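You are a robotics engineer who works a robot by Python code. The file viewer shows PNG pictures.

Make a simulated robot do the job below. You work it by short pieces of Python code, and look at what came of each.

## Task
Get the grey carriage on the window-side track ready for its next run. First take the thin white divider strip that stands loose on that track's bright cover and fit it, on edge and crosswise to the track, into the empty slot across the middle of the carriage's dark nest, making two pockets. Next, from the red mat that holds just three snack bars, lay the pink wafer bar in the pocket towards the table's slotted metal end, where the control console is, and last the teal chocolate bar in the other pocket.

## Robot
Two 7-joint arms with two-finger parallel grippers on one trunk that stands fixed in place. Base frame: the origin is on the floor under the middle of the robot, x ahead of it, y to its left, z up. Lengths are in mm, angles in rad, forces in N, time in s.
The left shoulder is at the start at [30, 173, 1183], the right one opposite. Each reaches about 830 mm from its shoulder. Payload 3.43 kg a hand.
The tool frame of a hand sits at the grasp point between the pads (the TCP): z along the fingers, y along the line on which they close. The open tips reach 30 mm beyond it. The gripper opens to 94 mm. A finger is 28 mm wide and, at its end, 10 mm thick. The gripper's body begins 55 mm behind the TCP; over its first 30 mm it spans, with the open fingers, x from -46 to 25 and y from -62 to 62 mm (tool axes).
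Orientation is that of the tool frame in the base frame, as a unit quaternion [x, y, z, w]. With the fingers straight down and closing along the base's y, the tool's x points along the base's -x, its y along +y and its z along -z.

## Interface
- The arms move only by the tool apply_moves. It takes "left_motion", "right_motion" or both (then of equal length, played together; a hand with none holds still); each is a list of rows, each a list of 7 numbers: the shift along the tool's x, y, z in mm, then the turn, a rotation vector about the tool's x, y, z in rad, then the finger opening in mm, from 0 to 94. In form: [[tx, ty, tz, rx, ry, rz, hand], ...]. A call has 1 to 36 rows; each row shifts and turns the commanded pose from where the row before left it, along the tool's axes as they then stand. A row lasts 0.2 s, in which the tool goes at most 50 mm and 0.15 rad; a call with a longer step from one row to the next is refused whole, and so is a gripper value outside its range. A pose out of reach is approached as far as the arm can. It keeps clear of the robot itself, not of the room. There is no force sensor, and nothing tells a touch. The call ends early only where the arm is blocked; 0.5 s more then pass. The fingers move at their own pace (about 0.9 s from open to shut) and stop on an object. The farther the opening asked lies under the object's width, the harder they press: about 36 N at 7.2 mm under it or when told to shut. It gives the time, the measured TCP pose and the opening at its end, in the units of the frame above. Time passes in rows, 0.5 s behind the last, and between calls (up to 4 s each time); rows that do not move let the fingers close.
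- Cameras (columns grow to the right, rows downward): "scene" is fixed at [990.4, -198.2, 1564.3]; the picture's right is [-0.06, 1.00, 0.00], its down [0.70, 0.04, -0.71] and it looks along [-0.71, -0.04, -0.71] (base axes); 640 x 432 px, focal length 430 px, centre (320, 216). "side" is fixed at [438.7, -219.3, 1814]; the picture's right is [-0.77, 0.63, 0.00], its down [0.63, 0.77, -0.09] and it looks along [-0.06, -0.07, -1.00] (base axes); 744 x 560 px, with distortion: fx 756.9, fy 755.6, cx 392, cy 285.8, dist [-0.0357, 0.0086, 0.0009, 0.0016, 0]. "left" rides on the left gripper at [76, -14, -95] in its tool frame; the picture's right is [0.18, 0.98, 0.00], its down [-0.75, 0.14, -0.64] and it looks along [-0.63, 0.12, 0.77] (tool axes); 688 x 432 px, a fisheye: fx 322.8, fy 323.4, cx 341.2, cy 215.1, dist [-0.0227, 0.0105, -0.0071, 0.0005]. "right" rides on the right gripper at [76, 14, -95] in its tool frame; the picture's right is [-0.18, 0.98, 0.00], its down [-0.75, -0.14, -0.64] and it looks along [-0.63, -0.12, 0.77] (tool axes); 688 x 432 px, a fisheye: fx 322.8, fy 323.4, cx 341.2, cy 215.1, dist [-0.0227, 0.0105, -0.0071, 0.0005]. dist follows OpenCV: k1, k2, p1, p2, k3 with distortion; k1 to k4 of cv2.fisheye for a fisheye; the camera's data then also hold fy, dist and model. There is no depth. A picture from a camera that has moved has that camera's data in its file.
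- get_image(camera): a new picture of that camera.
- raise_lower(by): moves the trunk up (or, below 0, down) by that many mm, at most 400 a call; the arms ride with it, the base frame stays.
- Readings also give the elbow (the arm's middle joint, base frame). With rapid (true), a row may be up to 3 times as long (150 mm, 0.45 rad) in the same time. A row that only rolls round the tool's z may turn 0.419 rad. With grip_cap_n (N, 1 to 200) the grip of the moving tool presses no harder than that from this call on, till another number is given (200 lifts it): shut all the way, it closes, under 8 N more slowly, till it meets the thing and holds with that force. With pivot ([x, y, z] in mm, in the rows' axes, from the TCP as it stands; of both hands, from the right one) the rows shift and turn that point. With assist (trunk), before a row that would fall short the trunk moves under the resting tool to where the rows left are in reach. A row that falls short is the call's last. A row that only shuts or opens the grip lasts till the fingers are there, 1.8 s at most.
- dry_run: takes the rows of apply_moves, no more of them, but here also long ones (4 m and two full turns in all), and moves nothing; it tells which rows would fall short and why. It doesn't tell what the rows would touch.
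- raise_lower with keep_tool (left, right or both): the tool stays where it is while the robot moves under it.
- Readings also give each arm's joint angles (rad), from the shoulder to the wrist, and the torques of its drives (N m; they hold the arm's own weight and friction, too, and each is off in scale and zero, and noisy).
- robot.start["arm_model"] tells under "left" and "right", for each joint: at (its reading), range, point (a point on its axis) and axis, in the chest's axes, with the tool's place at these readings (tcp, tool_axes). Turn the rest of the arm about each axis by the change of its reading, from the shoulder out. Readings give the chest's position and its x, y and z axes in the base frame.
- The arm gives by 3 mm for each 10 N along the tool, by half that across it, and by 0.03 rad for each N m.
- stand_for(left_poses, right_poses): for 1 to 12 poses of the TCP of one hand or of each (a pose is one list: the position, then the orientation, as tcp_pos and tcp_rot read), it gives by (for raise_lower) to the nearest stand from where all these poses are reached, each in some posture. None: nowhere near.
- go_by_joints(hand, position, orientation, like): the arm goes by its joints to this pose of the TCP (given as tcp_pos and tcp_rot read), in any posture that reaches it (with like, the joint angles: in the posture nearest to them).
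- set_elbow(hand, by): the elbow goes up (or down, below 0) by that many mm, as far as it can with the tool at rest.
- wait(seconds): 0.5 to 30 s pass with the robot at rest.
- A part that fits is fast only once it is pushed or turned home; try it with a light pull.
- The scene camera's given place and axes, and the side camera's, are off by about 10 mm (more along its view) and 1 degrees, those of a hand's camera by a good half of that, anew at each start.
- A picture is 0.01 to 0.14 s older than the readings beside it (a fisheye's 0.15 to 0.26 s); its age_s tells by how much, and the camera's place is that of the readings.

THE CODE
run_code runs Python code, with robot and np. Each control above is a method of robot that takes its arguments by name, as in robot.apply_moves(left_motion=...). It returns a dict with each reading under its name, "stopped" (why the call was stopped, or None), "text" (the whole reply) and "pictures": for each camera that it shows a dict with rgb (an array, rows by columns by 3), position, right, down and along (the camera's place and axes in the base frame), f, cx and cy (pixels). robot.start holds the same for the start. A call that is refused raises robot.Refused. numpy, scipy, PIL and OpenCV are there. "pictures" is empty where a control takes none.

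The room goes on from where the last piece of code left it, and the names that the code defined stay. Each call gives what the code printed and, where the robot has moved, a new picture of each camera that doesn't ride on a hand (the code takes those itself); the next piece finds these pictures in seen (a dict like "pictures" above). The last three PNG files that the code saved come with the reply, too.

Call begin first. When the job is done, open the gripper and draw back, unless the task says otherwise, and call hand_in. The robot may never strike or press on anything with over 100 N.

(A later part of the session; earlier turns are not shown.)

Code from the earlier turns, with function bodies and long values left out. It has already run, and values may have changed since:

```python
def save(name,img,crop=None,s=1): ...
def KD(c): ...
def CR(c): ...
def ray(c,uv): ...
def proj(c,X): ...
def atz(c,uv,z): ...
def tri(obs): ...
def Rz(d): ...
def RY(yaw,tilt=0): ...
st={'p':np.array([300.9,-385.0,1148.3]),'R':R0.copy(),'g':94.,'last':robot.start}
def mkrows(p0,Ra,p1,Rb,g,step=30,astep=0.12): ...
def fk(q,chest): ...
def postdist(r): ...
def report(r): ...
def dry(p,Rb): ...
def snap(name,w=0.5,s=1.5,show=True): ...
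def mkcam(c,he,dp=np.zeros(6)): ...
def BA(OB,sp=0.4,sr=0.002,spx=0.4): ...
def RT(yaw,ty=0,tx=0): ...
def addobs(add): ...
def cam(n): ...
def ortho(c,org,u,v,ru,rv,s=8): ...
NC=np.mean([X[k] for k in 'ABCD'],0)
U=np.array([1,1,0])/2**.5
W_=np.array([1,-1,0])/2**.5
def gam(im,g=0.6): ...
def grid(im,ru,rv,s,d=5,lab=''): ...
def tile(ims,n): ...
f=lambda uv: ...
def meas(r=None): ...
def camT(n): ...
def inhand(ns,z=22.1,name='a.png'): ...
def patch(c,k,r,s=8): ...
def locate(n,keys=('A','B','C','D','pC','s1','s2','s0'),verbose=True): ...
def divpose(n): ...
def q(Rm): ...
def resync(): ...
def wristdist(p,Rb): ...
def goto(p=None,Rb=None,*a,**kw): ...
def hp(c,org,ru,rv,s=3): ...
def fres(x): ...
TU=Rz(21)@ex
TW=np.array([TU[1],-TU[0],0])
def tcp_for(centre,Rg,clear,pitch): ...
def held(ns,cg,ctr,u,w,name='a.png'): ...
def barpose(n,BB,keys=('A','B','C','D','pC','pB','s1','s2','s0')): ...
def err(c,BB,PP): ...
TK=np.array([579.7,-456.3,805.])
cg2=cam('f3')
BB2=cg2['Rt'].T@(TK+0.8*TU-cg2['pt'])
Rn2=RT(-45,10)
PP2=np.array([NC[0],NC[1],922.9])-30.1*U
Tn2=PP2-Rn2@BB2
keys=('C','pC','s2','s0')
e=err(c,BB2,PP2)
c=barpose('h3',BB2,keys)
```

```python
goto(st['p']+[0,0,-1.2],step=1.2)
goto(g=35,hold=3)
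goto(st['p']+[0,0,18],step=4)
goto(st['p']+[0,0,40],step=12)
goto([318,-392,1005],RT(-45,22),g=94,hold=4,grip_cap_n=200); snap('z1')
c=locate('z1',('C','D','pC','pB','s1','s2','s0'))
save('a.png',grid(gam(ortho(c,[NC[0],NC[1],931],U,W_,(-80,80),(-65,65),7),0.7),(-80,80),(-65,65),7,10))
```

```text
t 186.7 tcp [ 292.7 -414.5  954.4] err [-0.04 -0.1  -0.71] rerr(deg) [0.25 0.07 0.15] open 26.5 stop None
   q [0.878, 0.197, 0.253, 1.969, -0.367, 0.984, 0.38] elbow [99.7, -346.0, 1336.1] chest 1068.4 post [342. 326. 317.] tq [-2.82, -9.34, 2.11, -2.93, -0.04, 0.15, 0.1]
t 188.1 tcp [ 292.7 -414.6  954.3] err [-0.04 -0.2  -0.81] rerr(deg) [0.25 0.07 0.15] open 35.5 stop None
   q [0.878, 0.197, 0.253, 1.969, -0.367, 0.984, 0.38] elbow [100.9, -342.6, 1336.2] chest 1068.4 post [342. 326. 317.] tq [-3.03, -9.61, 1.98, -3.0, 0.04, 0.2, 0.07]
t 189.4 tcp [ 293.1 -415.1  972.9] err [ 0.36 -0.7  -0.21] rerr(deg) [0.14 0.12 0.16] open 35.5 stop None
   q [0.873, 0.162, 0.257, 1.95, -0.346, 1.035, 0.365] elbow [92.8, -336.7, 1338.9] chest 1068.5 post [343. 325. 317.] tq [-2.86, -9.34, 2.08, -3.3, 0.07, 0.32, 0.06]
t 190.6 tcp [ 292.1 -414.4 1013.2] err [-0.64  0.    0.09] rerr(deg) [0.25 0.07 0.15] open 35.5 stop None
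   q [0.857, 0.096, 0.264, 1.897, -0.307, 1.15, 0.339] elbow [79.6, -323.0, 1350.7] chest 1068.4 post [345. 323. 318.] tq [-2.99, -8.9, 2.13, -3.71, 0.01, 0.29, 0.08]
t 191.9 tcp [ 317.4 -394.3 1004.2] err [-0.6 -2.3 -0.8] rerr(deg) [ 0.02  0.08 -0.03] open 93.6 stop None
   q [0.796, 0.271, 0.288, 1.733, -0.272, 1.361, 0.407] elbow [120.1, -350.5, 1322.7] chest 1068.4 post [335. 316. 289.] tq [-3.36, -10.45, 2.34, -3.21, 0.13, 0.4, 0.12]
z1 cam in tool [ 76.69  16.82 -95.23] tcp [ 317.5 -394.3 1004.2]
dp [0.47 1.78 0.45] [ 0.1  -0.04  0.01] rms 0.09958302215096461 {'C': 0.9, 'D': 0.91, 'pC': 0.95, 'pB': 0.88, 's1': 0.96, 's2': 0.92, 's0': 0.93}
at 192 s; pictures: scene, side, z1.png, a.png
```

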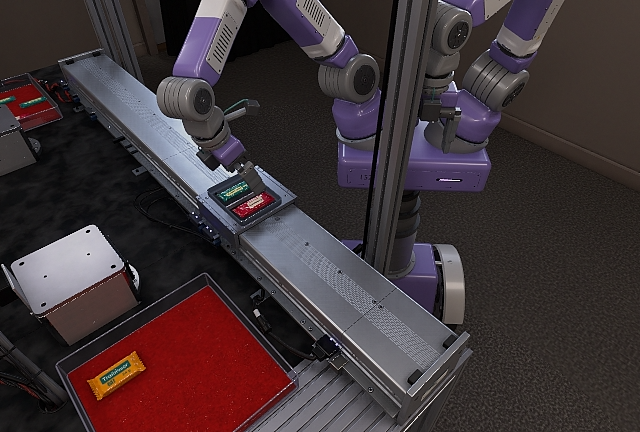

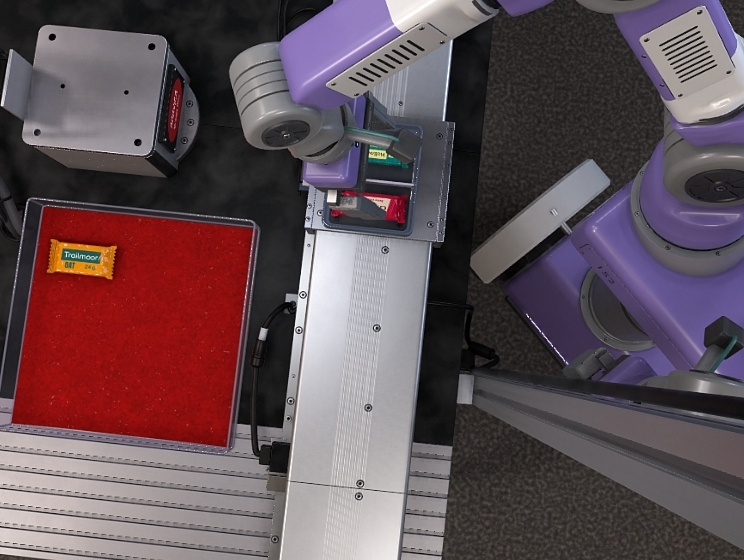

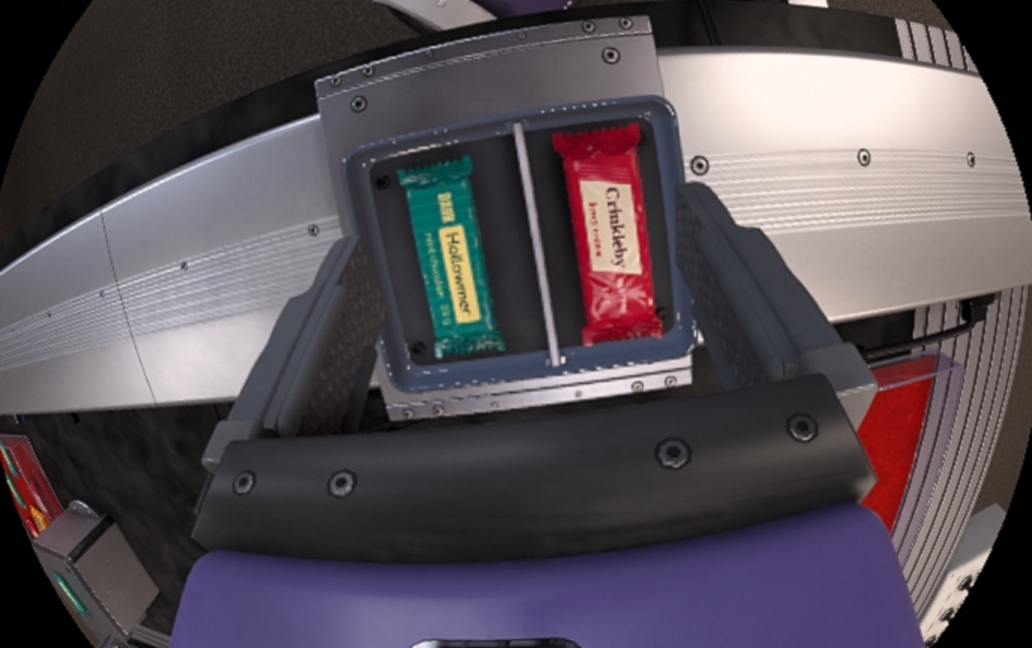

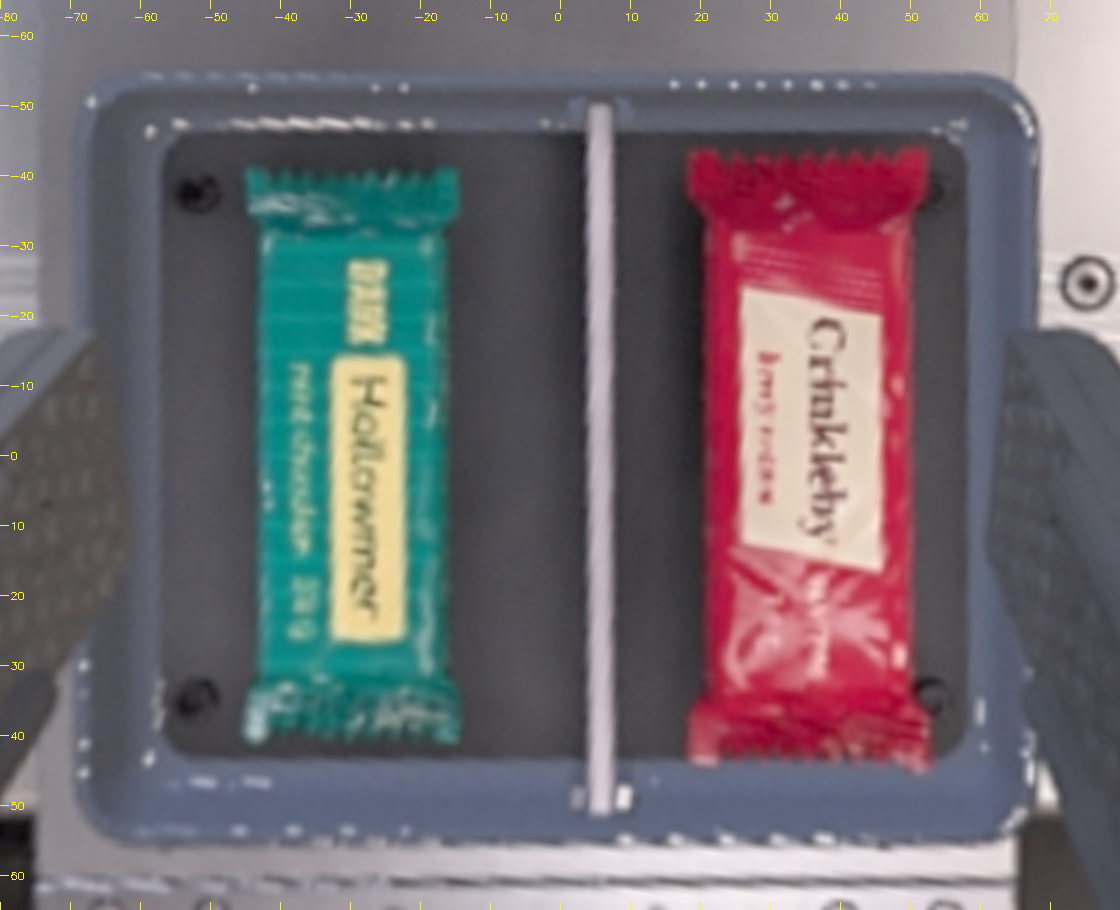

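```python
goto([300,-440,1060],RY(0))
r=robot.raise_lower(by=110); resync(); print(r['text'])
robot.wait(seconds=2)
s_=robot.get_image(camera='scene')['pictures']['scene']
save('a.png',s_['rgb'],(40,140,340,432),3.5)
```

```text
t 194.5 tcp [ 301.  -440.5 1058.9] err [ 1.  -0.5 -1.1] rerr(deg) [0.   0.11 0.11] open 93.6 stop None
   q [0.883, -0.014, 0.286, 1.864, -0.321, 1.11, -0.482] elbow [55.1, -300.9, 1364.0] chest 1068.4 post [348. 323. 339.] tq [-2.77, -8.43, 1.82, -3.89, -0.02, 0.11, 0.1]
time_s: 196.4
left_tcp_pos: [294.9, -36.1, 1193.7]
left_tcp_rot: [0.0, 1.0, 0.0, 0.0]
left_opening: 94.0
left_joint angles: [-0.764, 0.297, 0.042, 1.963, -0.278, 1.154, 0.953]
left_joint torques: [-2.43, -7.71, 1.65, -4.49, 0.23, 0.03, -0.03]
left_elbow: [123.3, 189.2, 1488.7]
right_tcp_pos: [301.0, -441.3, 1168.5]
right_tcp_rot: [0.0, 1.0, 0.0, -0.002]
right_opening: 93.6
right_joint angles: [0.941, -0.012, 0.342, 1.864, -0.321, 1.108, -0.48]
right_joint torques: [-2.86, -8.77, 1.68, -4.06, 0.03, 0.12, 0.03]
right_elbow: [58.7, -297.3, 1473.2]
trunk travel left (down, up): [-296.0, 114.0]
chest position: [1.1, -0.5, 1179.2]
chest axes: [[1.0, 0.0, -0.0001], [0.0, 1.0, 0.0], [0.0001, 0.0, 1.0]]
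at 199 s; pictures: scene, side, a.png
```

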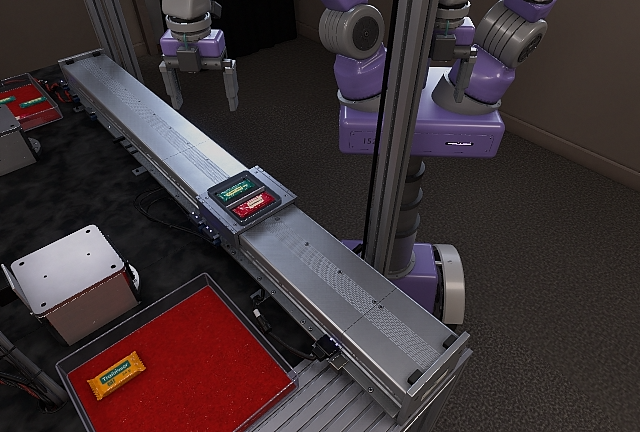

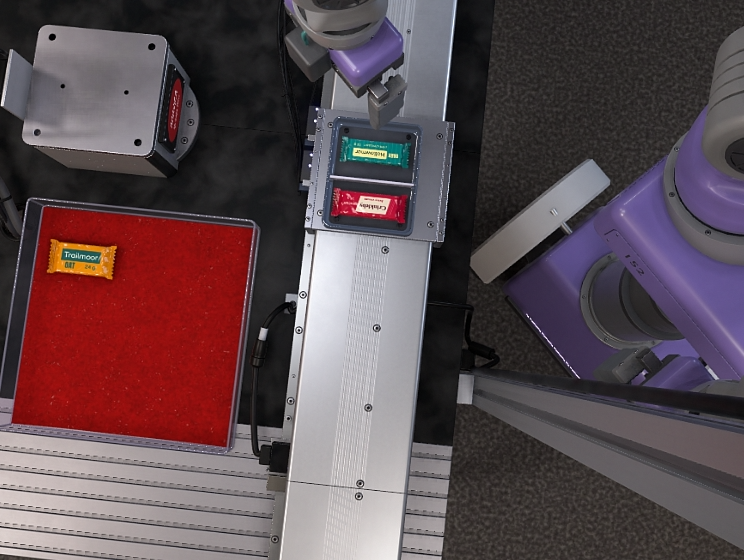

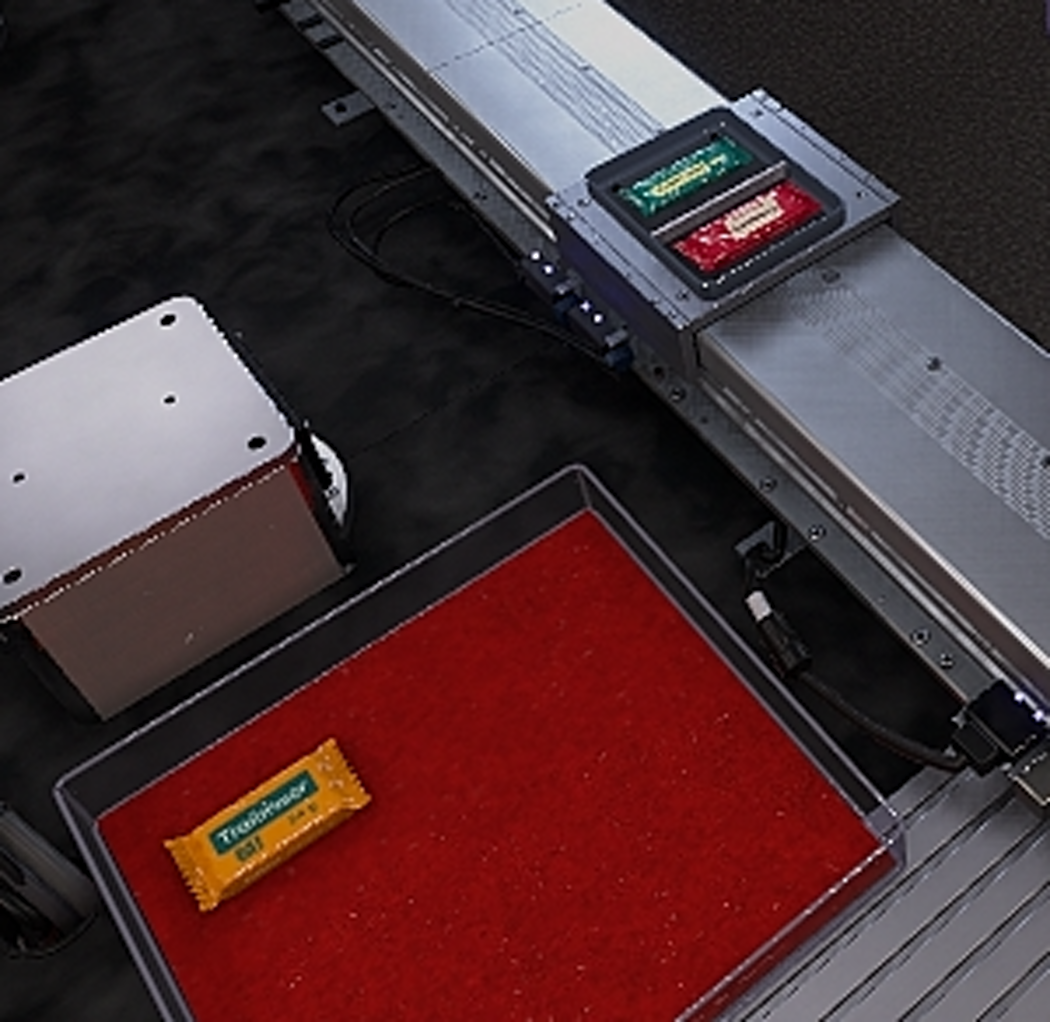

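Request:
hand_in()

```text
Handed in.
```

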